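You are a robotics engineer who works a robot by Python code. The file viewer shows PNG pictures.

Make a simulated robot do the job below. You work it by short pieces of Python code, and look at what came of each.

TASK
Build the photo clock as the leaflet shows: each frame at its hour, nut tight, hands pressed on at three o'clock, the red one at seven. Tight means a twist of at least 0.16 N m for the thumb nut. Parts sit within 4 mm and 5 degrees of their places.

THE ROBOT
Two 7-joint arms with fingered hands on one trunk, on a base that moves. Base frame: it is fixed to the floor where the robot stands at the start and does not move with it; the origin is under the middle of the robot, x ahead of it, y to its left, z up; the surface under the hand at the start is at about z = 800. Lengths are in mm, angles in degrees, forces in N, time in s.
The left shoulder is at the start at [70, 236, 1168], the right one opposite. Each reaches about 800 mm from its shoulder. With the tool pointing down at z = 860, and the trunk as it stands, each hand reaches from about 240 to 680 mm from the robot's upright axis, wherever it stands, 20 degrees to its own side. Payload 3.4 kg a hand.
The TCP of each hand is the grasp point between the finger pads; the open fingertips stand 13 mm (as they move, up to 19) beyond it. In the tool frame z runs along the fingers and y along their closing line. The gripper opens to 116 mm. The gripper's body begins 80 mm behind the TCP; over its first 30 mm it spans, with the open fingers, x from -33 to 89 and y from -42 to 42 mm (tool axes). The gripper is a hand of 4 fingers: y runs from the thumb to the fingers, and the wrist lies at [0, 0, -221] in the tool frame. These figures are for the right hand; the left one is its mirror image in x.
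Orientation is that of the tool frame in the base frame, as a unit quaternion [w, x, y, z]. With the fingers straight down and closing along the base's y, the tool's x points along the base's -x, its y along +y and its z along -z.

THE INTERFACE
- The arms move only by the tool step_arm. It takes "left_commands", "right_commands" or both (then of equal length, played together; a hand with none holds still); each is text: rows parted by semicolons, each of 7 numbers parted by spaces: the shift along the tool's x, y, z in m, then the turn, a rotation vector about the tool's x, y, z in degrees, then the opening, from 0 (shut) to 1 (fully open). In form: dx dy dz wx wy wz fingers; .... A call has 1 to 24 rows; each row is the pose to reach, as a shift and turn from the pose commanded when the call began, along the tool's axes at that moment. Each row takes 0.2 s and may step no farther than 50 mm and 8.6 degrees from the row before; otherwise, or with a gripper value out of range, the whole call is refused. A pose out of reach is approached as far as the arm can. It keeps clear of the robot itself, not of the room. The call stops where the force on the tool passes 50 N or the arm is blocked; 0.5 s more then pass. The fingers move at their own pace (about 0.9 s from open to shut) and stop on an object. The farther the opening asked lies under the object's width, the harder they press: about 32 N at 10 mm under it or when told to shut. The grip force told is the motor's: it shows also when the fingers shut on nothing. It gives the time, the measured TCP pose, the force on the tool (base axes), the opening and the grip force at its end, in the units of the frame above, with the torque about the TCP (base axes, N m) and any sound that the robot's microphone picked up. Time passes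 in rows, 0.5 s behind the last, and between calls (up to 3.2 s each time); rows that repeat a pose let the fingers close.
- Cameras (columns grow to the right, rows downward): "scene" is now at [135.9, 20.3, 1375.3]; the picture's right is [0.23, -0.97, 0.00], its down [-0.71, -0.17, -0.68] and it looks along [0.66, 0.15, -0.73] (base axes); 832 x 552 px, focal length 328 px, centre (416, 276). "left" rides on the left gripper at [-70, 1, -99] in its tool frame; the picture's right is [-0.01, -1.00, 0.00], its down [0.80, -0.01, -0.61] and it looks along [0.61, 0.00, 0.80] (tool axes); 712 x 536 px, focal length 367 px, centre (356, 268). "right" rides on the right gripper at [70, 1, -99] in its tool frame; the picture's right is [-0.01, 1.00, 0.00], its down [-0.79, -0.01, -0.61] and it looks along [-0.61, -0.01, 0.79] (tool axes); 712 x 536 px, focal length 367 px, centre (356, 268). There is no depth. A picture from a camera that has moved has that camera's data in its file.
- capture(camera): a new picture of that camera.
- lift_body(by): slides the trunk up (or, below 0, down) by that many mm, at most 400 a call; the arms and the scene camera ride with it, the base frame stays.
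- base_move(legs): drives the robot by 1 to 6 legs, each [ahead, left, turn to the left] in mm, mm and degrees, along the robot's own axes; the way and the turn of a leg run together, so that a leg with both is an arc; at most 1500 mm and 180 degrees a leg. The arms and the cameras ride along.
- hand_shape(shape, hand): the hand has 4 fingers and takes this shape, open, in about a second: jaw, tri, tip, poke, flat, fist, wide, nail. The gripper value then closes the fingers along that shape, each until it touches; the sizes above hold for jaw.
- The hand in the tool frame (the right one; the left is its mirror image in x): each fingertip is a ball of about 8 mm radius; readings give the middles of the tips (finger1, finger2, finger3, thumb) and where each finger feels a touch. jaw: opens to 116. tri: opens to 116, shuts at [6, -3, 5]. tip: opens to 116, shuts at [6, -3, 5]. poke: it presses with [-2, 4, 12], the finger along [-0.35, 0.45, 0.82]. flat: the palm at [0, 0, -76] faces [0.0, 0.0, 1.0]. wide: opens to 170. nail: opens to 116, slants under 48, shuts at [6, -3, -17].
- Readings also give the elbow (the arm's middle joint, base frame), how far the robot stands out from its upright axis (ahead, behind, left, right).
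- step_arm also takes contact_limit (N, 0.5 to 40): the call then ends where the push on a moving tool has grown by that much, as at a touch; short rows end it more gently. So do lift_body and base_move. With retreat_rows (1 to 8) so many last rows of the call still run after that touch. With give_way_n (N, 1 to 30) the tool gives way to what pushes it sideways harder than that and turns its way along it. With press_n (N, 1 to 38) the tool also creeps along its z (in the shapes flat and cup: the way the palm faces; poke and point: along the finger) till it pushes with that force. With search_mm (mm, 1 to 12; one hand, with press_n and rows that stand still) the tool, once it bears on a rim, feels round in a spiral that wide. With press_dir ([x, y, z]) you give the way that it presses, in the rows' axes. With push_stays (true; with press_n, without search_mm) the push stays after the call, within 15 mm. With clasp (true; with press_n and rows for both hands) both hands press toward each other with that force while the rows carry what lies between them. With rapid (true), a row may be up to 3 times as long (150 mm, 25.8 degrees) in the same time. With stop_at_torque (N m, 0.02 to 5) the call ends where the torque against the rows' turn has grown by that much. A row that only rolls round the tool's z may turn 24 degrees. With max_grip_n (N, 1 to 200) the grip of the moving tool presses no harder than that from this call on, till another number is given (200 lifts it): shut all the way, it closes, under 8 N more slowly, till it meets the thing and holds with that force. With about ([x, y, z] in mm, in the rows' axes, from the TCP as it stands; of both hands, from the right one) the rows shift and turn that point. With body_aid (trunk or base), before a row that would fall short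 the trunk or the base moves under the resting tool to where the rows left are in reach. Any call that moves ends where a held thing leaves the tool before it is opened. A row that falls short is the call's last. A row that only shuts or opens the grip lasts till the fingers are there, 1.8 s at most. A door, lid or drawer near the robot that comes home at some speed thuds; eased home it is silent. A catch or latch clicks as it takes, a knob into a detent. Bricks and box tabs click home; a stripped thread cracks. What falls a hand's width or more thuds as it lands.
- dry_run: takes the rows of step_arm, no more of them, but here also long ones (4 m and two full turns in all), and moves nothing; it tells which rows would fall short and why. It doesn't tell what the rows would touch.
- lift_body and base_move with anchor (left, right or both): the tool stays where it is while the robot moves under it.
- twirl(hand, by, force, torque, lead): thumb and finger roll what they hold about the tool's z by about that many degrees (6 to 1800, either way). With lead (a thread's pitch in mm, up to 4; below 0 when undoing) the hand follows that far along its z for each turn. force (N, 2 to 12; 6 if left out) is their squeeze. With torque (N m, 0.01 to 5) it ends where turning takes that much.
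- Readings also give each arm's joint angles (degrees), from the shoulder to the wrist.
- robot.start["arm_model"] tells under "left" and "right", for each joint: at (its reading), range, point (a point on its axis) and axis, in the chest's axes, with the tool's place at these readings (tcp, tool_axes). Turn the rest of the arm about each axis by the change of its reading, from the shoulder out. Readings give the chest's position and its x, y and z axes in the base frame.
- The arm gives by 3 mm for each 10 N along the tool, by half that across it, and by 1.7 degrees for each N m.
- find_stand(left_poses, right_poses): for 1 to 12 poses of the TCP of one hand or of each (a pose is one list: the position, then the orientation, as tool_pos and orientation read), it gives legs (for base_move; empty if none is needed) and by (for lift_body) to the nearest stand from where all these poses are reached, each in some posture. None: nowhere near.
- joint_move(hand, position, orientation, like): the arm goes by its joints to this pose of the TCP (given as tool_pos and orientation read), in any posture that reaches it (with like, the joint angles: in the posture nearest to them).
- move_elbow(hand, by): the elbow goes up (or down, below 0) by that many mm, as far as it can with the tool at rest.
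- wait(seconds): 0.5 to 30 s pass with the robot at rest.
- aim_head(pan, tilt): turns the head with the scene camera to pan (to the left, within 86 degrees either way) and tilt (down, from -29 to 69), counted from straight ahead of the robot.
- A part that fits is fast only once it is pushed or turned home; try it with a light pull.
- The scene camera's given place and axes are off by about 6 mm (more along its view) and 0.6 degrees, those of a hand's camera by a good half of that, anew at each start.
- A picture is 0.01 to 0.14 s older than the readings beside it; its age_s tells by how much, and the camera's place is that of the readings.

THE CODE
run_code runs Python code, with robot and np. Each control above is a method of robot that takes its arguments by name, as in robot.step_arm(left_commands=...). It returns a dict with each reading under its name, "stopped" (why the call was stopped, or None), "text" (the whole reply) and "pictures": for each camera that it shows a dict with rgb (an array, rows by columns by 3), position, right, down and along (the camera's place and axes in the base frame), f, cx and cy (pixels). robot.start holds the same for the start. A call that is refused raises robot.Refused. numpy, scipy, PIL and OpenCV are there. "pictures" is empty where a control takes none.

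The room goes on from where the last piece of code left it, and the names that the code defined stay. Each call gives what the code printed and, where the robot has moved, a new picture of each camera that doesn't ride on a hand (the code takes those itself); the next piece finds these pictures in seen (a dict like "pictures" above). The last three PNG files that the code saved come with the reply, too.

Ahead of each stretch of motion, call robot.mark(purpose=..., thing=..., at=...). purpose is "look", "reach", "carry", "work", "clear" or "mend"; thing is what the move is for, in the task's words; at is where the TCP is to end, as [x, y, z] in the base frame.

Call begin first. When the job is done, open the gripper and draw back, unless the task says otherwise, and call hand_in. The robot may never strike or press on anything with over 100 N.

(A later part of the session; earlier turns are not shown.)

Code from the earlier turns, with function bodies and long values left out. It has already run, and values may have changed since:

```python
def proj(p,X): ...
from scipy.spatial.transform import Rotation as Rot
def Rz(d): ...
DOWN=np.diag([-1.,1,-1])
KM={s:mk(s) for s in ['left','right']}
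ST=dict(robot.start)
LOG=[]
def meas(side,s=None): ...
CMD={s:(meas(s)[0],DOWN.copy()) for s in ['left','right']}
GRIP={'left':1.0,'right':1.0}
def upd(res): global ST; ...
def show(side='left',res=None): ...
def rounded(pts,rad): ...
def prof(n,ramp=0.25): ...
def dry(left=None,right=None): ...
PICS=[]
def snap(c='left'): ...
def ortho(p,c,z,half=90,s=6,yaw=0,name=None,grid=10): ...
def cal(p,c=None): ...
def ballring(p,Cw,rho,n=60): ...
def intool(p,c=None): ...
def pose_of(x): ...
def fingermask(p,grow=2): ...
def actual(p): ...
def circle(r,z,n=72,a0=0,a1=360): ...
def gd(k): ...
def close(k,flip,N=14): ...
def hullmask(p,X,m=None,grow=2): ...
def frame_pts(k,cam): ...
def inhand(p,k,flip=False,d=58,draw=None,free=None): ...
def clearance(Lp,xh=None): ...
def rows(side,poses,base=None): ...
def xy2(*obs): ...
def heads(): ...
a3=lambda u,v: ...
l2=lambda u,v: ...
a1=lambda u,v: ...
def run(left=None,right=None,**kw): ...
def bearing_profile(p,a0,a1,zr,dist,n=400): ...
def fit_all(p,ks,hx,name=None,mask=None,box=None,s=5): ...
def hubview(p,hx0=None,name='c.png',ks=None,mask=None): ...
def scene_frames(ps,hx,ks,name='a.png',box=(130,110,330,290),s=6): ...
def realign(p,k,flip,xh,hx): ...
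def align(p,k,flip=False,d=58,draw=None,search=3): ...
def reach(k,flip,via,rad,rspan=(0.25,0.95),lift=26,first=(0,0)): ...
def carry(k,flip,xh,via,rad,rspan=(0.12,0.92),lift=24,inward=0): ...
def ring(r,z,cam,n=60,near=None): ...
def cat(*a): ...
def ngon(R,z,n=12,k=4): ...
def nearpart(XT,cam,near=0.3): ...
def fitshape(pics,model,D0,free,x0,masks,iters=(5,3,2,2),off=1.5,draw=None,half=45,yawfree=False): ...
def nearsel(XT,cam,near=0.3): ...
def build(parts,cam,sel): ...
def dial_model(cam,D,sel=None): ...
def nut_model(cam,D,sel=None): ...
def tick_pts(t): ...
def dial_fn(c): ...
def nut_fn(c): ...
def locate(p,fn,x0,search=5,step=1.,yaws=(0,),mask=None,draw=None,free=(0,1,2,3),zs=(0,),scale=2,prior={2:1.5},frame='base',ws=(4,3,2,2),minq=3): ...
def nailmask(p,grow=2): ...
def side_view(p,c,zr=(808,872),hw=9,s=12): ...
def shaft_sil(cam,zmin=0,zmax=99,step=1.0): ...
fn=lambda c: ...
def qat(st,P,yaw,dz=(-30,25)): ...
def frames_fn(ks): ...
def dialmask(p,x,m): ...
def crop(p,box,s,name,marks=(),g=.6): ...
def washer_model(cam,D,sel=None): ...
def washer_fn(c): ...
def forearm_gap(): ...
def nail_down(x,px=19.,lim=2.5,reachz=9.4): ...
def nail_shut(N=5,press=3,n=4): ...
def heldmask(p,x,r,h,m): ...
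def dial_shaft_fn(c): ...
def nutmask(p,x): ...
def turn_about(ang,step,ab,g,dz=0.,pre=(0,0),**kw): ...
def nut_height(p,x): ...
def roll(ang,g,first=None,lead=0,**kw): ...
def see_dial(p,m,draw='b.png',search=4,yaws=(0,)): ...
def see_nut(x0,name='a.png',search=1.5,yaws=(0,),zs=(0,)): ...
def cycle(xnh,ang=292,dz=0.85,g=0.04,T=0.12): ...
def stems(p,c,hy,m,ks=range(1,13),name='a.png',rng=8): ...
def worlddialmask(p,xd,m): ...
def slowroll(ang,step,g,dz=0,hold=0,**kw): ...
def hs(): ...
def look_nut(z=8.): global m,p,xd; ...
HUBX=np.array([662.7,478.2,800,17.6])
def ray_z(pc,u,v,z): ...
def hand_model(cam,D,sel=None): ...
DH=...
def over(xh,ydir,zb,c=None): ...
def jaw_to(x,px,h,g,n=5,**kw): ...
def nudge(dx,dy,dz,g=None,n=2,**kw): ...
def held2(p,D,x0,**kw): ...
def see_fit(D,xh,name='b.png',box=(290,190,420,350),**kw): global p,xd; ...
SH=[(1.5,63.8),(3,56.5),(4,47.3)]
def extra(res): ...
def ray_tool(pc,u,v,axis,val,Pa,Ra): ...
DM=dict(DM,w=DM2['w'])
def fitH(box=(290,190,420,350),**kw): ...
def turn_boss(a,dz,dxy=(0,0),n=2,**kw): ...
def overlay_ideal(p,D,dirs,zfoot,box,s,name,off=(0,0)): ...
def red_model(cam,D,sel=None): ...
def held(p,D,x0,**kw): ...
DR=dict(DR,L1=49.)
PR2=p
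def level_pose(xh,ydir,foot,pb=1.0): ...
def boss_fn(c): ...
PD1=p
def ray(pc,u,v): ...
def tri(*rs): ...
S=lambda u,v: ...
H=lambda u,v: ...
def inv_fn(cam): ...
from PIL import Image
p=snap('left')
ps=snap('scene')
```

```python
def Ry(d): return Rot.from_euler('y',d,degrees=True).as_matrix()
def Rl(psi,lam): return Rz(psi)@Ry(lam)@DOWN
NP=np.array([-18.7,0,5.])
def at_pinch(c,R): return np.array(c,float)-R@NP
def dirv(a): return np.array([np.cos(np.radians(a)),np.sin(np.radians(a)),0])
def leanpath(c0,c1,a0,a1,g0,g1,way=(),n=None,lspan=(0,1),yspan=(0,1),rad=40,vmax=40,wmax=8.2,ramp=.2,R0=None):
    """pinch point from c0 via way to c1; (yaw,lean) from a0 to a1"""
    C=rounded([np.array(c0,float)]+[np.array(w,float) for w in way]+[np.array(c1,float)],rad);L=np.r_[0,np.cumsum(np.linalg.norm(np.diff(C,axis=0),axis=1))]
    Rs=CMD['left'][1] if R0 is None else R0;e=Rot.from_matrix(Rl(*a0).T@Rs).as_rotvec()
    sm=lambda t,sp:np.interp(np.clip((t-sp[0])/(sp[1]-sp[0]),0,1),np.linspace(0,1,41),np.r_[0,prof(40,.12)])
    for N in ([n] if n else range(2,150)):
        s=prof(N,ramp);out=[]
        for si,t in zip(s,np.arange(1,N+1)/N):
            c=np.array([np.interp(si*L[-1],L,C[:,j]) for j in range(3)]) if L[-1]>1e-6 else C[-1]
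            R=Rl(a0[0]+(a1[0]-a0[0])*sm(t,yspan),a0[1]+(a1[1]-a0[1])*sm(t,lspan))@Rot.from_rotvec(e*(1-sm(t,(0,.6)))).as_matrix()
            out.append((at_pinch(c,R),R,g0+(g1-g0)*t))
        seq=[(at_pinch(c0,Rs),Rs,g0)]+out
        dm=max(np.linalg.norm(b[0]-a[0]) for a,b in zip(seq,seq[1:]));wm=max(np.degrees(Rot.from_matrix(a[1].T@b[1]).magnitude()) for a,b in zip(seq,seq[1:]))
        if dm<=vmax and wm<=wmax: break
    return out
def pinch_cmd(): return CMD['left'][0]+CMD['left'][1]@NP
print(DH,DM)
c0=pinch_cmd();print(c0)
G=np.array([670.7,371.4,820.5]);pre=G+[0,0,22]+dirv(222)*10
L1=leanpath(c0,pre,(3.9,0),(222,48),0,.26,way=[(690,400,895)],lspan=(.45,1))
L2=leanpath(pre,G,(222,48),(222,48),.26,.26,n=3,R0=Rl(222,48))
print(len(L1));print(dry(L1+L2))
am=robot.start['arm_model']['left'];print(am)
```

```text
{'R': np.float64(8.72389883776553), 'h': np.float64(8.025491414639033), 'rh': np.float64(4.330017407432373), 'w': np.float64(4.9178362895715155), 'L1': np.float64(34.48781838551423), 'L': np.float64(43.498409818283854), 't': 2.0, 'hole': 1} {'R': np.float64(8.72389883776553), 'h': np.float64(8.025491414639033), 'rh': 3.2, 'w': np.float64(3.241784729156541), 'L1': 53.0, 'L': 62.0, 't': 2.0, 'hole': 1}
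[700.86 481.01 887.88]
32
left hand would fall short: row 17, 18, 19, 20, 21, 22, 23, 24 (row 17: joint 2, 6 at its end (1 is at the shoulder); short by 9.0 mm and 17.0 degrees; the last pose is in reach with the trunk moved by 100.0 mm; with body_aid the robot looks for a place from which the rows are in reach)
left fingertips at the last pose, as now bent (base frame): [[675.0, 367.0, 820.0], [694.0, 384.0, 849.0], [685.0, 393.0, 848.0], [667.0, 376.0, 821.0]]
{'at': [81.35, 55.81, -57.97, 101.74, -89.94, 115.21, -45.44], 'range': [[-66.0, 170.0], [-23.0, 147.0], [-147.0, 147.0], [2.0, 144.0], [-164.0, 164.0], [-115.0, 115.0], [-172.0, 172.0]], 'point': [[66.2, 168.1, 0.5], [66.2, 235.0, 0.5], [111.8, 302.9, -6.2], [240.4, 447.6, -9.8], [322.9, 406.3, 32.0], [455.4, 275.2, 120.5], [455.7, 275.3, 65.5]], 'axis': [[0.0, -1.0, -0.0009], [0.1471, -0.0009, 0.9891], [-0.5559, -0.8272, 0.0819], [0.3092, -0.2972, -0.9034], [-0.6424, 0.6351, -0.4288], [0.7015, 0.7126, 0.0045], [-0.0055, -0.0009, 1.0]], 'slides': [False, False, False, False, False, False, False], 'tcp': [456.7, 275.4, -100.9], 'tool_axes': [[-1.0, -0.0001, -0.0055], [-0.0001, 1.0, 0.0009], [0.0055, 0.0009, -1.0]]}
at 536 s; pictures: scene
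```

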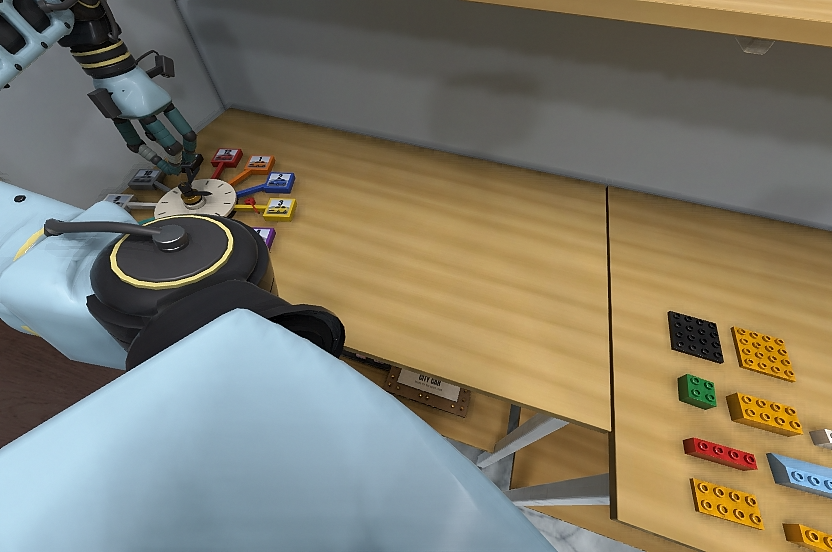

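```python
AM=robot.start['arm_model']['left'];q_at=np.array(AM['at']);QR=np.array(AM['range']);AP=np.array(AM['point']);AX=np.array(AM['axis']);AX/=np.linalg.norm(AX,axis=1)[:,None]
def fk2(q,ch=None,CA=None):
    ch=np.array(ST['chest position']) if ch is None else ch;CA=np.array(ST['chest axes']).T if CA is None else CA
    R=np.eye(3);t=np.zeros(3);pts=[]
    for i in range(7):
        Ri=Rot.from_rotvec(AX[i]*np.radians(q[i]-q_at[i])).as_matrix();pts.append(R@AP[i]+t)
        t=R@(AP[i]-Ri@AP[i])+t;R=R@Ri
    return CA@(R@np.array(AM['tcp'])+t)+ch,CA@R@np.array(AM['tool_axes']).T,np.array(pts)@CA.T+ch
q0=np.array(ST['left_joint angles']);print(fk2(q0)[0],meas('left')[0],fk2(q0)[2], ST['trunk travel left (down, up)'])
from scipy.optimize import least_squares
def ik2(P,R,q0,ch,w=.03):
    mid=QR.mean(1);hw=(QR[:,1]-QR[:,0])/2
    def f(q):
        p,r,_=fk2(q,ch);return np.r_[p-P,np.degrees(Rot.from_matrix(r.T@R).as_rotvec())*3,w*(q-q0),1.0*((q-mid)/hw)**6]
    s=least_squares(f,np.clip(q0,QR[:,0]+1,QR[:,1]-1),bounds=(QR[:,0],QR[:,1]));return s.x,np.linalg.norm(s.fun[:6])
ch0=np.array(ST['chest position'])
poses={'pick':(G,Rl(222,48)),'flip':((800,220,850),Rl(15,-62)),'down':((775,215,810),Rl(5,-15)),'hub':((620,487,860),Rl(-12,-10))}
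for up in (0,80,130,180,230):
    ch=ch0+[0,0,up];print('up',up)
    for k,(c,R) in poses.items():
        qs=q0.copy();qs[6]=120 if k=='pick' else -80;qs[5]=60
        q,e=ik2(at_pinch(c,R),R,qs,ch);print('  ',k,q.round(0),'err %.1f'%e,'elbow',fk2(q,ch)[2][3].round(0),'wrist',fk2(q,ch)[2][5].round(0))
```

```text
[680.83 481.9  894.53] [682.4 482.1 893.9] [[ 385.01   80.5  1039.66]
 [ 418.37  138.49 1039.62]
 [ 405.12  218.83 1049.81]
 [ 402.5   410.59 1076.52]
 [ 489.53  460.39 1090.83]
 [ 689.05  507.48 1114.3 ]
 [ 686.96  501.15 1059.7 ]] [-548.0, 392.0]
up 0
   pick [  82.  147.  -97.  144. -138.   70.  172.] err 33.4 elbow [ 320.  394. 1065.] wrist [ 597.  285. 1000.]
   flip [ -27.  147.  -27.  144. -164.   68.   74.] err 27.4 elbow [ 604.  216. 1227.] wrist [626. 149. 931.]
   down [  70.  116.  -78.  132. -100.   71.  -35.] err 0.0 elbow [ 472.  405. 1078.] wrist [ 699.  208. 1024.]
   hub [ 120.  147.  -79.  103. -105.  115. -121.] err 10.4 elbow [342. 381. 936.] wrist [ 578.  506. 1083.]
up 80
   pick [  98.  147. -124.  143. -164.   74.  172.] err 23.7 elbow [ 319.  390. 1071.] wrist [586. 262. 998.]
   flip [ -52.  147.  -16.  138. -164.   80.   86.] err 16.9 elbow [ 664.  177. 1237.] wrist [605. 141. 940.]
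   down [  68.  110.  -92.  128. -113.   59.  -29.] err 0.1 elbow [ 495.  401. 1144.] wrist [ 699.  208. 1024.]
   hub [  40.  147. -102.  107.  -39.   39. -142.] err 0.3 elbow [ 380.  360. 1279.] wrist [ 564.  499. 1080.]
up 130
   pick [ 100.  147. -130.  136. -164.   65.  172.] err 28.5 elbow [ 319.  389. 1114.] wrist [ 585.  281. 1012.]
   flip [ -66.  147.  -11.  131. -164.   82.   90.] err 16.7 elbow [ 684.  163. 1237.] wrist [606. 142. 943.]
   down [  66.  105. -100.  124. -120.   52.  -24.] err 0.1 elbow [ 517.  395. 1183.] wrist [ 699.  208. 1024.]
   hub [  69.  147. -108.  105.  -72.   49. -125.] err 0.1 elbow [ 328.  389. 1238.] wrist [ 564.  499. 1080.]
up 180
   pick [ 103.  147. -136.  129. -164.   57.  172.] err 37.5 elbow [ 321.  386. 1149.] wrist [ 584.  299. 1024.]
   flip [  87.   63. -147.  117. -164.   90.   54.] err 55.5 elbow [ 655.  276. 1190.] wrist [638.  91. 948.]
   down [  61.   98. -103.  118. -127.   45.  -18.] err 0.1 elbow [ 544.  383. 1220.] wrist [ 699.  208. 1024.]
   hub [  77.  144. -117.  101.  -78.   46. -124.] err 0.0 elbow [ 334.  398. 1253.] wrist [ 564.  499. 1080.]
up 230
   pick [ 109.  147. -143.  120. -164.   52.  169.] err 47.4 elbow [ 327.  380. 1174.] wrist [ 588.  312. 1032.]
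   flip [  77.   53. -147.  106. -164.   89.   64.] err 51.5 elbow [ 668.  236. 1206.] wrist [630.  94. 939.]
   down [  52.   91. -102.  110. -133.   39.  -11.] err 0.1 elbow [ 569.  368. 1249.] wrist [ 699.  208. 1024.]
   hub [  84.  140. -126.   95.  -81.   42. -124.] err 0.0 elbow [ 347.  404. 1272.] wrist [ 564.  499. 1080.]
at 536 s; pictures: none, as the robot has not moved
```

```python
seenb=[]
for l in LOG:
    b=tuple(np.round(l.get('robot x, y, heading',[0,0,0]),0))+(round(l['chest position'][2]/20)*20,) if 'chest position' in l else None
    if b and (not seenb or seenb[-1]!=b): seenb.append(b)
print([tuple(float(v) for v in b) for b in seenb]);print(ST['stands out'],ST['robot x, y, heading'])
b0=np.array(ST['robot x, y, heading']);CA0=np.array(ST['chest axes']).T;offc=Rz(-b0[2])@(ch0-[b0[0],b0[1],0]);print(offc)
import scipy.linalg
def fkq(q):
    R=np.eye(3);t=np.zeros(3);ax=[];pt=[]
    for i in range(7):
        a=AX[i];th=np.radians(q[i]-q_at[i]);K=np.array([[0,-a[2],a[1]],[a[2],0,-a[0]],[-a[1],a[0],0]]);Ri=np.eye(3)+np.sin(th)*K+(1-np.cos(th))*K@K
        ax.append(R@a);pt.append(R@AP[i]+t);t=R@(AP[i]-Ri@AP[i])+t;R=R@Ri
    return R@TCP0+t,R@TA0,np.array(ax),np.array(pt)
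TCP0=np.array(AM['tcp']);TA0=np.array(AM['tool_axes']).T;MID=QR.mean(1);HW=(QR[:,1]-QR[:,0])/2
def ikq(P,R,q,it=60):
    q=q.copy()
    for k in range(it):
        p,r,ax,pt=fkq(q);e=np.r_[P-p,200*Rot.from_matrix(R@r.T).as_rotvec()]
        J=np.vstack([np.cross(ax,p-pt).T,200*ax.T])*np.pi/180;Jp=J.T@np.linalg.inv(J@J.T+.02*np.eye(6))
        u=(q-MID)/HW;g=-12*u**9*(k<it-6);dq=Jp@e+(np.eye(7)-Jp@J)@np.clip(g,-8,8);dq*=min(1,15/max(1e-9,np.abs(dq).max()));q=np.clip(q+dq,QR[:,0],QR[:,1])
    return q,np.linalg.norm(e),np.min(np.minimum(q-QR[:,0],QR[:,1]-q)),pt
def reach(b,z,P,R,qs):
    Rb=Rz(b[2]);ch=np.array([b[0],b[1],0])+Rb@[offc[0],offc[1],0]+[0,0,z];q,e,m,pt=ikq(Rb.T@(P-ch),Rb.T@R,np.array(qs,float));return q,e,m,pt@Rb.T+ch
out=[]
for bx in (-20,60,140):
  for by in (-200,-120,-40):
    for bh in (-30,-10,10):
      for z in (1040,1120,1200):
        R=Rl(220,48);a=reach((bx,by,bh),z,at_pinch(G,R),R,[60,110,-80,100,-120,60,140])
        R=Rl(-12,-5);h=reach((bx,by,bh),z,at_pinch((619,488,860),R),R,[50,100,-70,60,-80,80,-90])
        out.append((min(a[2] if a[1]<1 else -a[1],h[2] if h[1]<1 else -h[1]),bx,by,bh,z,a[0].round(0),round(a[2]),h[0].round(0),round(h[2])))
for o in sorted(out,key=lambda o:-o[0])[:14]: print(o)
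```

```text
[(-0.0, 0.0, 0.0, 1180.0), (226.0, 2.0, -20.0, 1180.0), (226.0, 2.0, -20.0, 1140.0), (226.0, 2.0, -20.0, 1120.0), (226.0, 2.0, -20.0, 1140.0), (226.0, 2.0, -20.0, 1120.0), (226.0, 2.0, -20.0, 1140.0), (226.0, 2.0, -20.0, 1120.0), (226.0, 2.0, -20.0, 1040.0), (236.0, 195.0, -41.0, 1040.0), (226.0, 1.0, -20.0, 1040.0), (225.0, 35.0, -40.0, 1040.0), (240.0, -33.0, -30.0, 1040.0)]
[387.0, 263.0, 745.0, 568.0] [239.6, -33.0, -29.7]
[   3.25    2.78 1039.3 ]
(np.float64(19.550524396264052), 60, -120, -30, 1040, array([ 114.,  126., -111.,  108., -144.,   67.,  152.]), 20, array([  51.,  106.,  -66.,   39.,  -70.,   86., -137.]), 29)
(np.float64(13.22452349762304), 140, -120, 10, 1040, array([  52.,   59.,  -53.,  100., -151.,   76.,  157.]), 13, array([  88.,   54.,  -74.,   44.,  -98.,   95., -123.]), 20)
(np.float64(11.191825118481034), 60, -40, -30, 1040, array([ 122.,  123., -120.,  118., -151.,   79.,  161.]), 11, array([  54.,  118.,  -71.,   71.,  -68.,   79., -118.]), 29)
(np.float64(10.592236556954607), 140, -200, -10, 1040, array([  95.,  106., -104.,  106., -137.,   56.,  157.]), 15, array([  94.,   71.,  -69.,   13., -110.,   94., -151.]), 11)
(np.float64(9.573698495511081), 60, -40, 10, 1040, array([  69.,   40.,  -70.,   82., -152.,   78.,  162.]), 10, array([  90.,   34.,  -73.,   27., -103.,   93., -120.]), 22)
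(np.float64(8.789908083475552), 60, -120, -30, 1120, array([ 125.,  129., -128.,  103., -155.,   60.,  155.]), 9, array([  59.,  102.,  -88.,   39.,  -60.,   74., -139.]), 33)
(np.float64(7.707071068906828), 140, -40, 10, 1040, array([  54.,   51.,  -56.,  106., -156.,   87.,  163.]), 8, array([  86.,   61.,  -76.,   69.,  -94.,   94., -104.]), 21)
(np.float64(7.639841745983489), 140, -40, -30, 1040, array([ 114.,  139., -113.,  135., -152.,   79.,  159.]), 8, array([  65.,  134.,  -80.,   89.,  -71.,   78., -117.]), 13)
(np.float64(5.771368397879485), 60, -120, -10, 1040, array([  55.,   85.,  -63.,   98., -140.,   65.,  166.]), 6, array([  86.,   69.,  -67.,   31., -105.,   95., -131.]), 20)
(np.float64(4.711365556985385), 140, -120, -30, 1040, array([ 106.,  142., -105.,  123., -144.,   65.,  151.]), 5, array([  62.,  126.,  -82.,   65.,  -66.,   80., -133.]), 21)
(np.float64(3.9661392850503887), 140, -120, -30, 1120, array([ 111.,  143., -121.,  118., -157.,   57.,  157.]), 4, array([  66.,  122.,  -96.,   65.,  -63.,   69., -135.]), 25)
(np.float64(3.522184223536641), 140, -120, 10, 1120, array([  40.,   54.,  -49.,   95., -160.,   69.,  159.]), 4, array([  75.,   54.,  -68.,   44., -100.,   87., -123.]), 28)
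(np.float64(2.7918551275197956), 60, -40, -30, 1120, array([ 129.,  126., -136.,  113., -161.,   71.,  166.]), 3, array([  54.,  114.,  -83.,   72.,  -65.,   66., -119.]), 33)
(np.float64(2.7011391271189495), 60, -40, 10, 1120, array([  65.,   38.,  -76.,   77., -156.,   69.,  169.]), 3, array([  81.,   34.,  -70.,   27., -104.,   86., -120.]), 25)
at 536 s; pictures: none, as the robot has not moved
```

```python
out=[]
for bx in (20,60,100,140):
  for by in (-160,-120,-80):
    for bh in (-30,-20,-10):
      for z in (940,990,1040):
        b=(bx,by,bh);ms=[];qq=[]
        for c,a,qs in ((G,(220,48),[60,110,-80,100,-120,60,140]),((715,215,850),(12,-62),[60,110,-80,100,-120,60,-20]),((700,212,810),(12,-10),[60,110,-80,100,-100,80,-50]),((619,488,860),(-12,-5),[50,100,-70,60,-80,80,-90])):
            R=Rl(*a);r=reach(b,z,at_pinch(c,R),R,qs);ms.append(round(r[2] if r[1]<1 else -r[1]));qq.append(r[0].round(0))
        out.append((min(ms),b,z,ms,qq))
for o in sorted(out,key=lambda o:-o[0])[:8]: print(o[:4]);print('    ',*o[4])
```

```text
(16, (20, -80, -30), 940, [18, 18, 17, 16])
     [  95.  112.  -85.  105. -132.   77.  154.] [  63.  113.  -70.  124. -146.   54.   -9.] [ 75.  87. -59.  84. -99.  98. -53.] [   3.  106.   -7.   26.  -75.   99. -135.]
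(14, (60, -120, -30), 940, [24, 14, 23, 15])
     [  97.  122.  -86.  108. -130.   74.  148.] [  77.  125.  -82.  130. -145.   50.  -16.] [ 58. 101. -49.  93. -89.  92. -54.] [   4.  106.  -15.   17.  -71.  100. -146.]
(11, (60, -80, -30), 940, [20, 11, 20, 23])
     [ 103.  120.  -89.  114. -134.   81.  152.] [  69.  120.  -75.  133. -147.   56.   -8.] [ 62.  97. -49.  96. -92.  95. -48.] [  33.  117.  -49.   49.  -62.   92. -130.]
(10, (20, -80, -20), 940, [14, 16, 19, 10])
     [  74.   95.  -67.  100. -132.   77.  158.] [  63.   92.  -64.  118. -148.   62.  -15.] [ 95.  69. -81.  75. -98.  96. -52.] [ 117.   70.  -85.   20. -112.  105. -134.]
(10, (100, -120, -20), 940, [19, 10, 17, 20])
     [  96.  113.  -86.  114. -130.   76.  153.] [  69.  113.  -73.  134. -147.   55.  -11.] [ 75.  87. -59.  97. -95.  98. -49.] [  17.  110.  -25.   46.  -69.   95. -131.]
(9, (60, -120, -20), 940, [18, 18, 17, 9])
     [  85.  105.  -79.  105. -129.   73.  154.] [  64.  105.  -68.  125. -146.   54.  -13.] [ 86.  80. -70.  86. -98.  98. -53.] [ 123.   74.  -87.   20. -117.  106. -140.]
(9, (60, -80, -10), 940, [14, 14, 21, 9])
     [  63.   82.  -52.  103. -136.   83.  158.] [  74.   78.  -73.  119. -150.   67.  -16.] [ 98.  58. -87.  78. -94.  94. -49.] [ 110.   70.  -86.   40. -101.  106. -123.]
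(9, (100, -160, -30), 990, [14, 9, 33, 16])
     [ 102.  133.  -95.  111. -133.   65.  144.] [  99.  138. -105.  132. -151.   45.  -29.] [ 64. 114. -66. 101. -85.  79. -58.] [  33.  103.  -45.   18.  -71.   95. -151.]
at 536 s; pictures: none, as the robot has not moved
```

```python
pr=robot.capture(camera='right')['pictures']['right'];Image.fromarray(pr['rgb']).save('a.png')
Image.fromarray(robot.start['pictures']['scene']['rgb']).save('b.png')
for z in (960,1000,1040):
  for hd in (-15,0,15):
    R=Rl(hd,-62);r=reach((60,-85,-30),z,at_pinch((730,190,850),R),R,[60,110,-80,100,-120,60,-20]);print(z,hd,r[0].round(0),round(r[1],1),round(r[2]),r[3][3].round(0))
print(pr['position'],pr['along'],pr['down'])
```

```text
960 -15 [  73.  124.  -84.  122. -122.   20.  -50.] 0.0 22 [ 252.  358. 1002.]
960 0 [  85.  120.  -91.  129. -146.   44.  -24.] 0.0 15 [270. 359. 969.]
960 15 [  56.  112.  -67.  131. -152.   62.    2.] 0.0 12 [ 318.  344. 1014.]
1000 -15 [  88.  123. -101.  121. -130.   21.  -51.] 0.0 23 [253. 361. 999.]
1000 0 [  99.  120. -109.  128. -154.   43.  -24.] 0.0 10 [269. 358. 973.]
1000 15 [  56.  109.  -75.  129. -160.   61.    8.] 0.0 4 [ 329.  342. 1043.]
1040 -15 [ 103.  124. -117.  119. -135.   22.  -55.] 0.0 23 [252. 358. 998.]
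1040 0 [ 107.  120. -122.  125. -163.   41.  -21.] 0.0 1 [270. 355. 991.]
1040 15 [  52.  106.  -79.  127. -164.   61.   15.] 20.7 0 [ 344.  338. 1074.]
[ 317.  -440.9 1079.6] [ 0.46 -0.4  -0.79] [ 0.6  -0.51  0.61]
at 536 s; pictures: a.png, b.png
```

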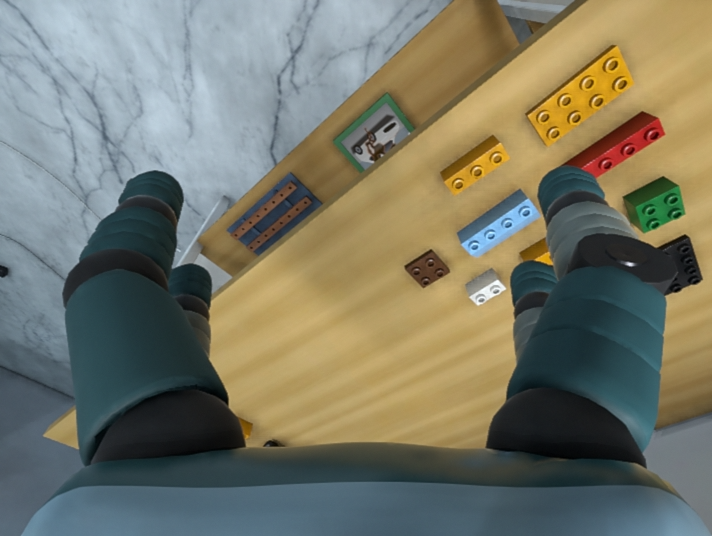

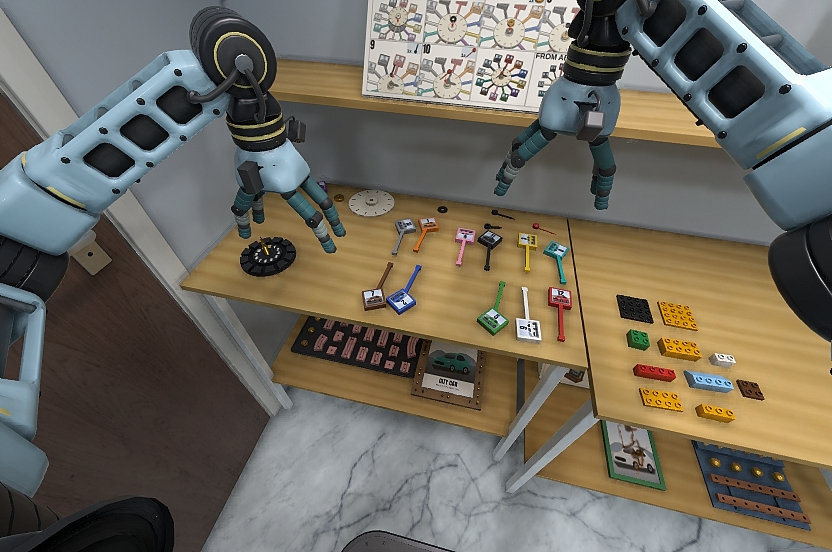

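```python
robot.mark(purpose='mend',thing='red hand',at=[503,415,894])
res=upd(robot.base_move(legs=[[-123,-147,0]]));show('left');print(ST['robot x, y, heading'])
CMD['left']=meas('left');CMD['right']=meas('right')
c0=pinch_cmd();print(c0)
pre=G+[0,0,16]+dirv(222)*16
L1=leanpath(c0,pre,(3.9,0),(222,48),0,.26,way=[(610,385,890)],lspan=(.4,1))
L2=leanpath(pre,G,(222,48),(222,48),.26,.26,n=3,R0=Rl(222,48))
print(len(L1));print(dry(L1+L2))
```

```text
t 538.3 stopped: None | pos [505.1 414.3 894.1] yaw 3.64 tilt 6.90 F [0.3, -0.9, 0.2] T [-0.02, -0.01, -0.01] w 0.0 g 1.6
   q [78.7, 129.9, -75.4, 85.4, -77.3, 100.1, -98.4] elbow [227.2, 345.9, 1078.7] chest [62.9, -96.1, 1039.5] tips [[-19.0, 6.2, 4.7], [18.5, 7.3, 4.5], [19.1, -6.1, 5.2], [-17.8, -6.6, 5.3]]
[63.3, -92.3, -29.8]
[523.54 414.92 888.25]
31
every row is in reach
left fingertips at the last pose, as now bent (base frame): [[675.0, 369.0, 819.0], [694.0, 385.0, 848.0], [686.0, 395.0, 848.0], [667.0, 378.0, 820.0]]
at 538 s; pictures: scene
```

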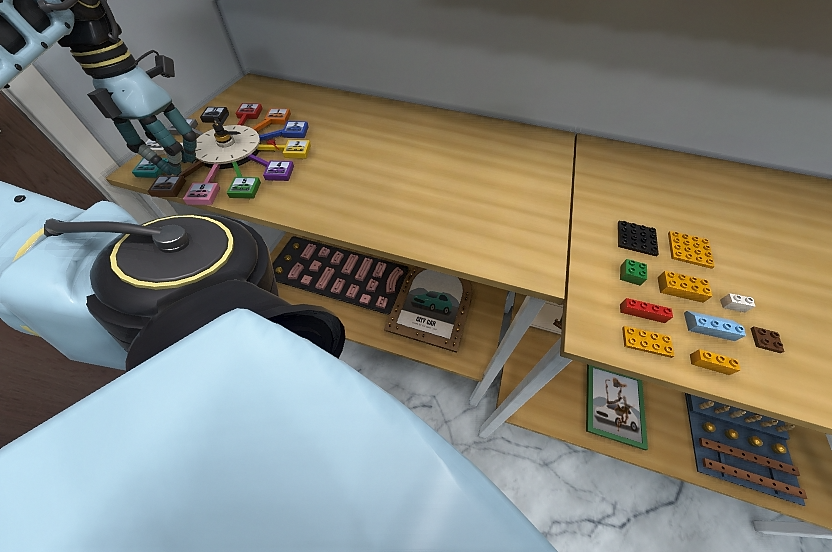

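```python
robot.mark(purpose='mend',thing='red hand',at=[round(float(v),1) for v in L2[-1][0]])
res=run(L1);show('left')
p=snap('left');PA1=p
Image.fromarray(p['rgb']).resize((1424,1072),Image.LANCZOS).save('a.png')
Pa,Ra=actual(p);print(Pa+Ra@NP,pinch_cmd())
```

```text
t 545.6 stopped: None | pos [665.7 369.1 854.5] yaw -137.86 tilt 47.98 F [0.6, -0.5, -0.5] T [0.0, 0.03, 0.0] w 30.1 g 0.0
   q [75.9, 123.4, -89.1, 116.0, -137.0, 62.2, 172.9] elbow [256.7, 347.2, 1070.3] chest [63.4, -96.5, 1039.3] tips [[-18.9, 23.3, 5.0], [19.4, 23.9, 4.4], [19.0, -24.0, 3.7], [-17.5, -23.1, 5.8]]
    {"left joints allow a turn about the tool's z of": [360.0, 0.0]}
[657.49 363.28 835.96] [658.81 360.69 836.5 ]
at 546 s; pictures: scene, a.png
```

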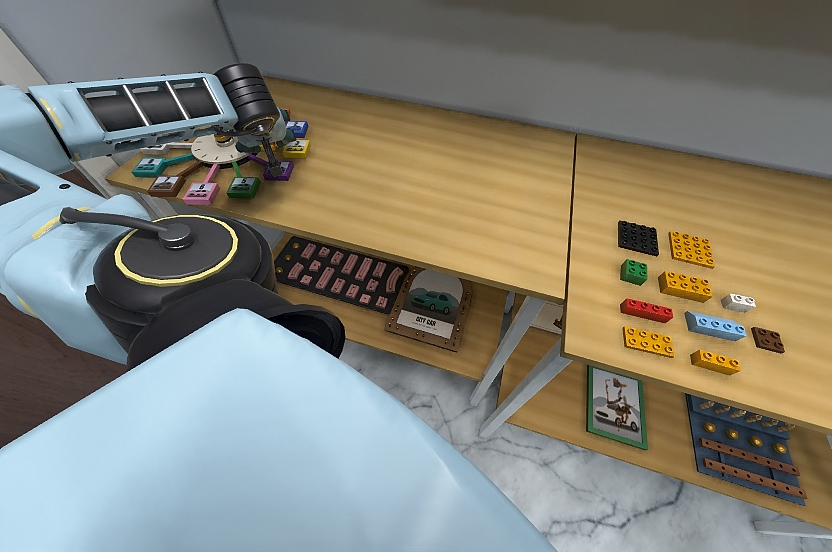

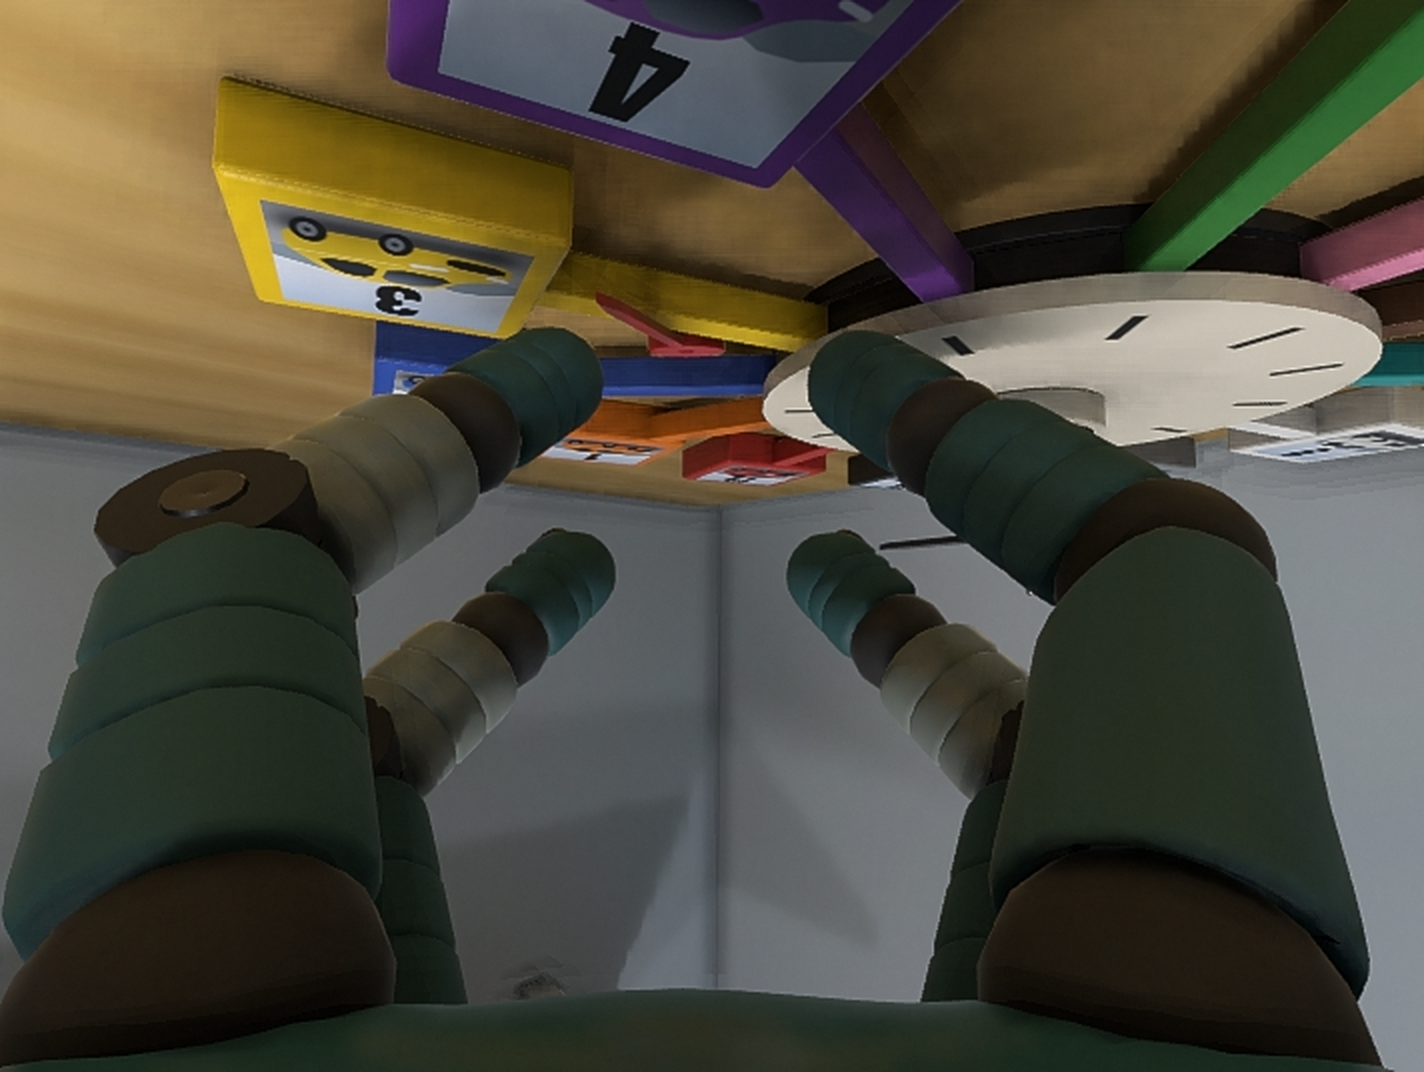

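```python
pc=cal(p)
xi=np.array([706.5,399.4,810.6,-126,-8.4,172]);t,R=pose_of(xi);X,_=inv_fn(None);W=X@R.T+t
dial=np.array([[664.1+67.8*np.cos(a),478.3+67.8*np.sin(a),z] for a in np.linspace(0,6.28,120) for z in (817,812.3)])
crop(p,(250,90,430,210),7,'a.png',marks=[(proj(pc,W),(0,255,255)),(proj(pc,dial),(0,0,255)),(proj(pc,[[679.7,350.5,812.6],[679.7,350.5,800]]),(255,0,255))])
crop(p,(250,90,430,210),7,'b.png')
crop(p,(370,90,712,240),4,'c.png',marks=[(proj(pc,dial),(0,0,255))])
```

```text
at 546 s; pictures: a.png, b.png, c.png
```

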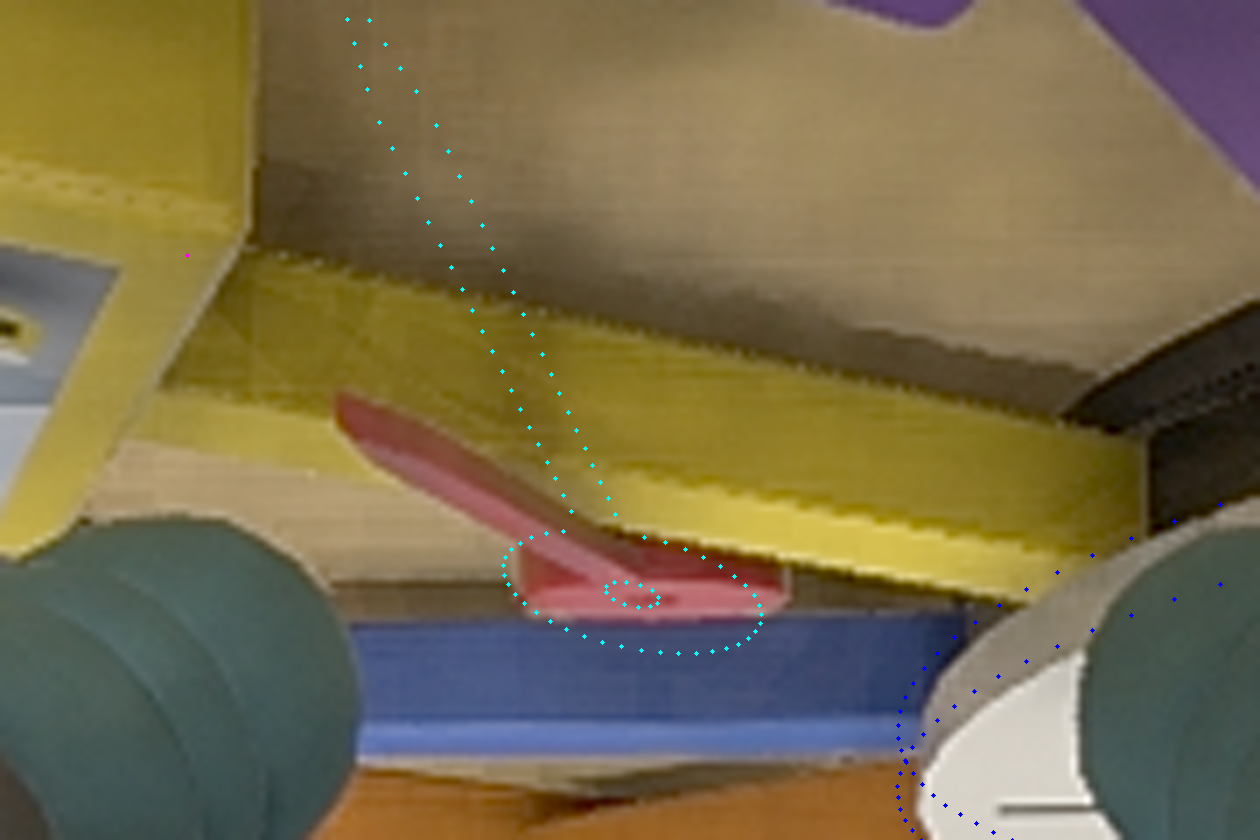

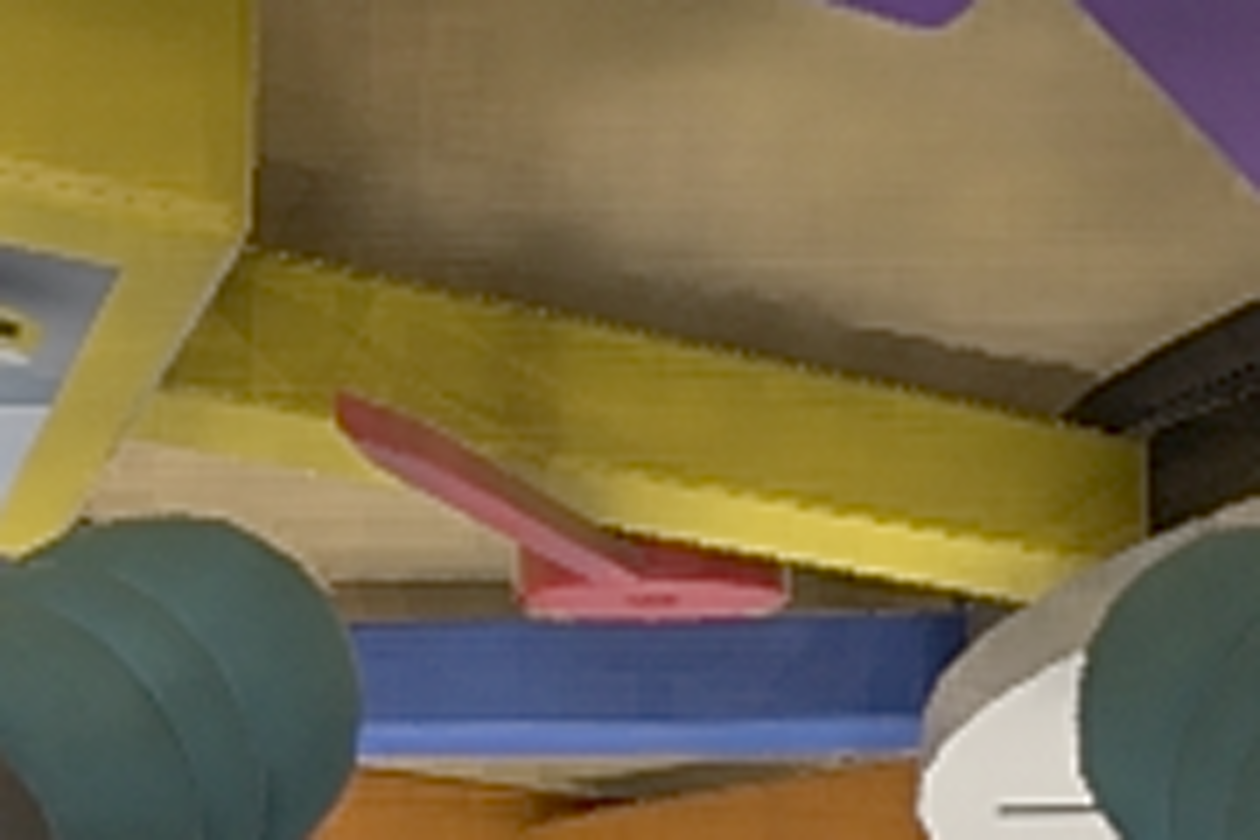

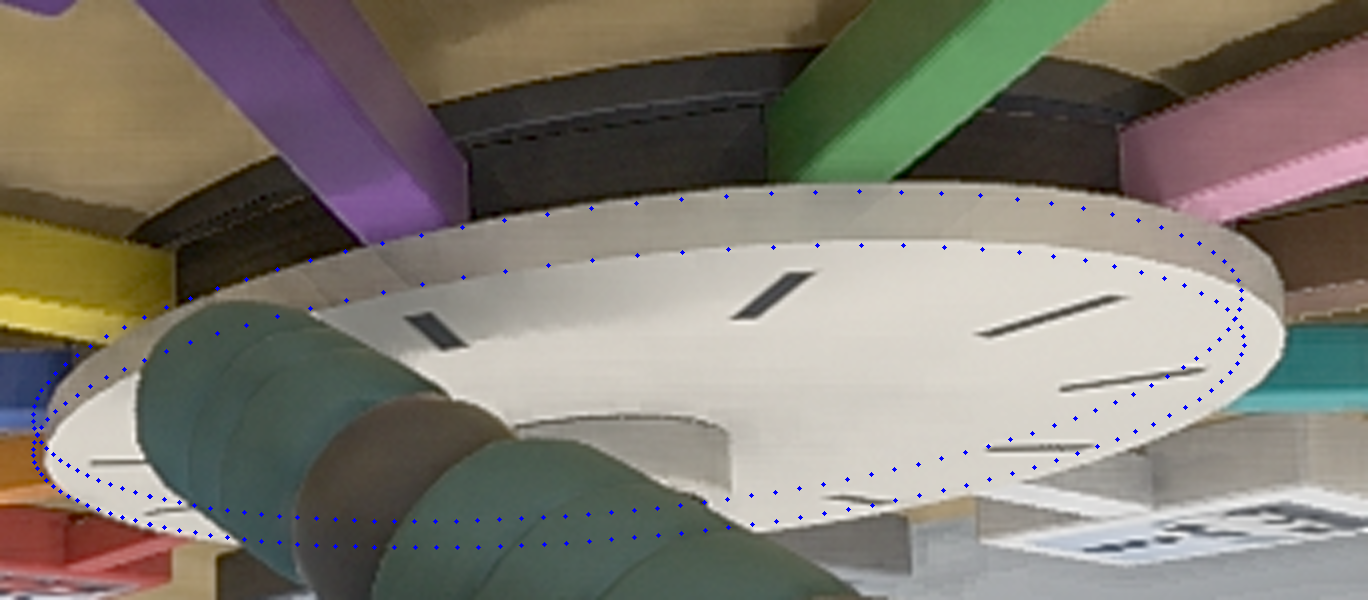

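```python
pold=[q for q in PICS if q['cam']=='left'][-2]
def rim_fn(cam):
    A,B=circle(67.8,0,90);C,E=circle(67.8,-4.7,90);m=(C[:,:2]@cam[:2])/67.8>75
    return np.vstack([A,C[m]]),np.vstack([B,E[m]])
xo,io=locate(pold,rim_fn,[664.1,478.3,817,0],mask=fingermask(pold),search=1,free=(0,1,2),prior={2:1.},draw='a.png');print(xo,io)
xn,i_n=locate(PA1,rim_fn,[661.5,479,817,0],mask=fingermask(PA1),search=3,free=(0,1,2),zs=(-1,0,1),prior={2:1.},draw='b.png',scale=4);print(xn,i_n)
po=cal(pold);po['position']=po['position']+(xn[:3]-xo[:3]);pn=cal(PA1)
tipW,e1=tri(ray(po,579.3,183.5),ray(pn,298.1,150.7));holeW,e2=tri(ray(po,511.5,108),ray(pn,343.3,175.6));cornW,e3=tri(ray(po,578.3,168.3),ray(pn,285.4,123.1))
print(tipW,e1,holeW,e2,cornW,e3);d=tipW-holeW;print(np.linalg.norm(d),np.degrees(np.arctan2(d[1],d[0])),np.degrees(np.arcsin(d[2]/np.linalg.norm(d))))
print('table z at corner', tri(ray(po,440+755/6,40+712/6),ray(pn,571/2,165/2)))
Pa,Ra=actual(PA1);print([Pa+Ra@t for t in PA1['tips']])
pt=intool(PA1)
crop(PA1,(230,130,480,330),5,'c.png',marks=[(ballring(pt,np.array(t),8,30),(0,255,255)) for t in PA1['tips']])
```

```text
[664.04 478.3  818.     0.     0.     0.  ] (67, 0.25)
[660.81 477.1  817.91   0.     0.     0.  ] (92, 0.44)
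[671.25 353.34 822.31] [0.0, 0.0] [703.78 398.82 811.7 ] [0.1, 0.1] [675.34 350.66 813.06] [0.3, 0.3]
56.92192047521308 -125.57260617163057 10.747748383580529
table z at corner (array([675.05, 350.14, 800.09]), [0.3, 0.3])
[array([673.  , 345.89, 835.89]), array([692.12, 362.46, 864.66]), array([659.46, 397.51, 864.66]), array([643.06, 381.37, 836.23])]
at 546 s; pictures: a.png, b.png, c.png
```

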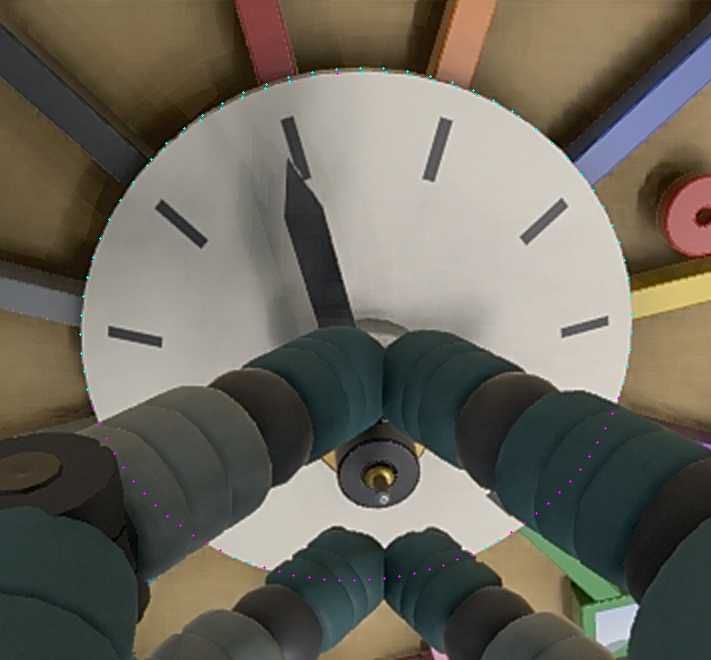

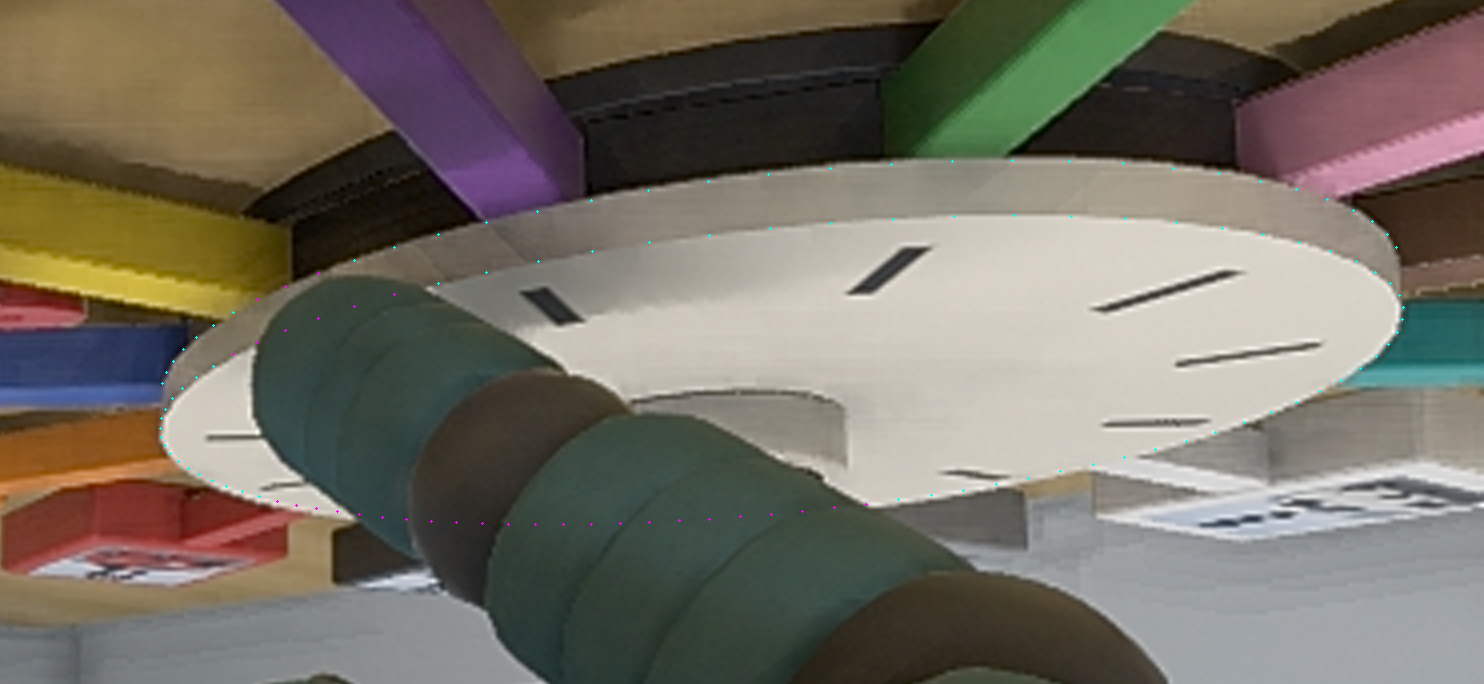

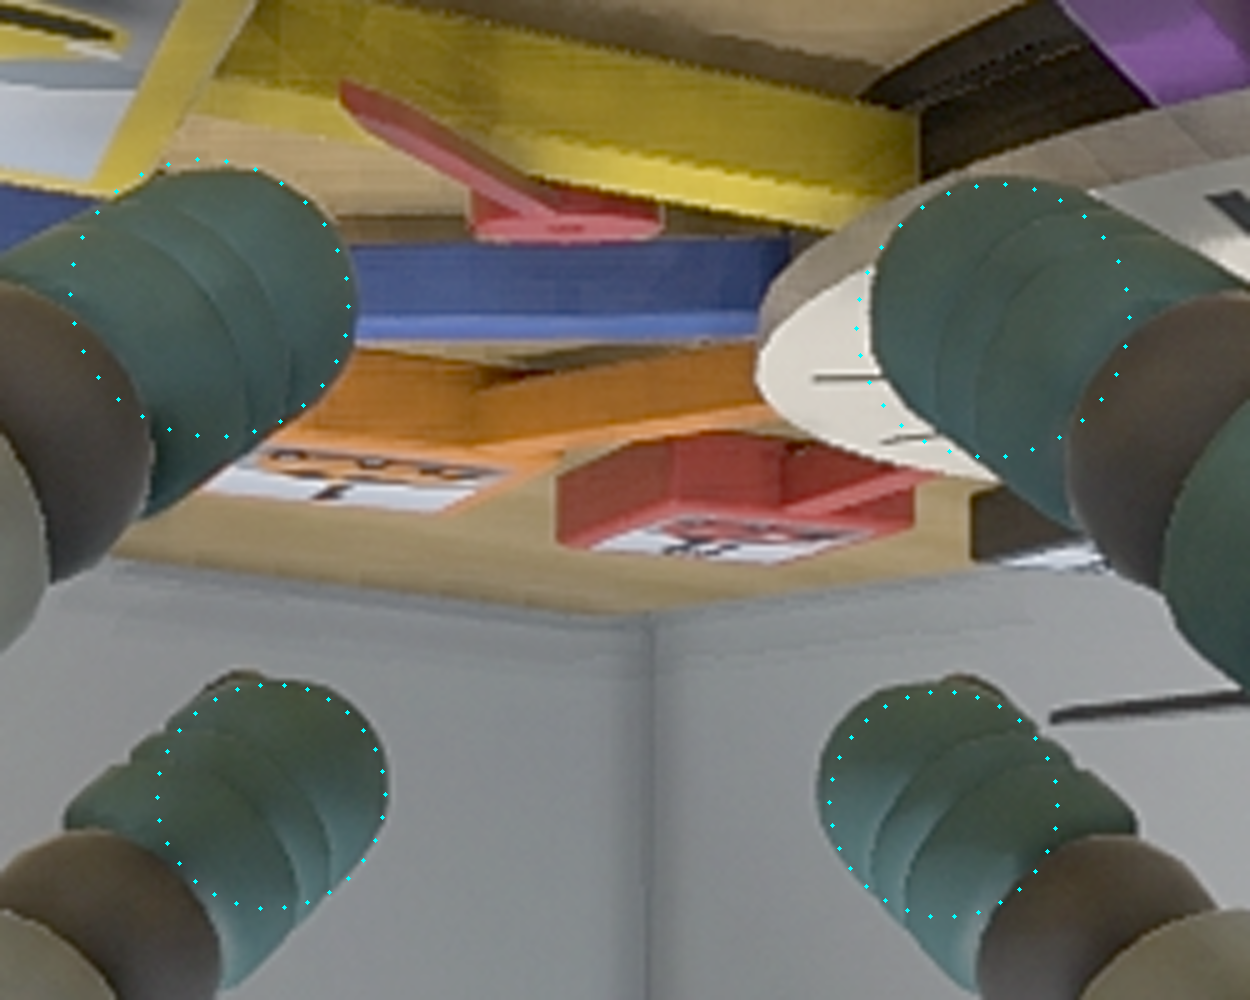

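```python
NP=np.array([-18.5,-.4,5.2])
def pinch_act(p=None):
    Pa,Ra=actual(p or PICS[-1]);return Pa+Ra@NP
def shift(d,g=None,n=3,R1=None,zlate=1.0,**kw):
    """move the pinch by d (base), optional new orientation"""
    P0,R0=CMD['left'];c=P0+R0@NP;g0=GRIP['left'];g=g0 if g is None else g;d=np.array(d,float);w=np.zeros(3) if R1 is None else Rot.from_matrix(R0.T@R1).as_rotvec();seq=[]
    for a in prof(n,.2):
        R=R0@Rot.from_rotvec(w*a).as_matrix();seq.append((c+np.r_[d[:2]*min(1,a*zlate),d[2]*a**zlate]-R@NP,R,g0+(g-g0)*a))
    return run(seq,**kw)
C1=np.array([668.5,370.6,824.5]);d=C1-pinch_act(PA1);print(d)
res=shift(d,n=5,zlate=1.4,contact_limit=4);hs();print(extra(res),ST['left_joint angles'])
p=snap('left');PA2=p;print(pinch_act(),[actual(p)[0]+actual(p)[1]@t for t in p['tips'][[0,3]]])
pc=cal(p);B=np.array([holeW+(tipW-holeW)*s/56.92 for s in (0,20,30,40,45,50,56.92)])
crop(p,(230,110,480,290),5,'a.png',marks=[(proj(pc,B),(0,255,255)),(proj(pc,[cornW]),(255,0,255))])
```

```text
[ 11.06   6.83 -11.47]
t 547.1 touch None tips [[-18.9, 23.3, 5.0], [19.4, 23.9, 4.4], [19.0, -24.0, 3.7], [-17.5, -23.1, 5.8]] w 30.1 g 0.0 F [0.3, 0.8, 0.0] T [-0.02, 0.0, -0.02] pos [677.2, 373.7, 841.8] yaw -137.86
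{} [77.0, 121.0, -91.3, 112.6, -138.1, 60.9, 172.8]
[669.76 370.38 825.11] [array([685.31, 352.48, 825.02]), array([655.4 , 388.  , 825.39])]
at 547 s; pictures: scene, a.png
```

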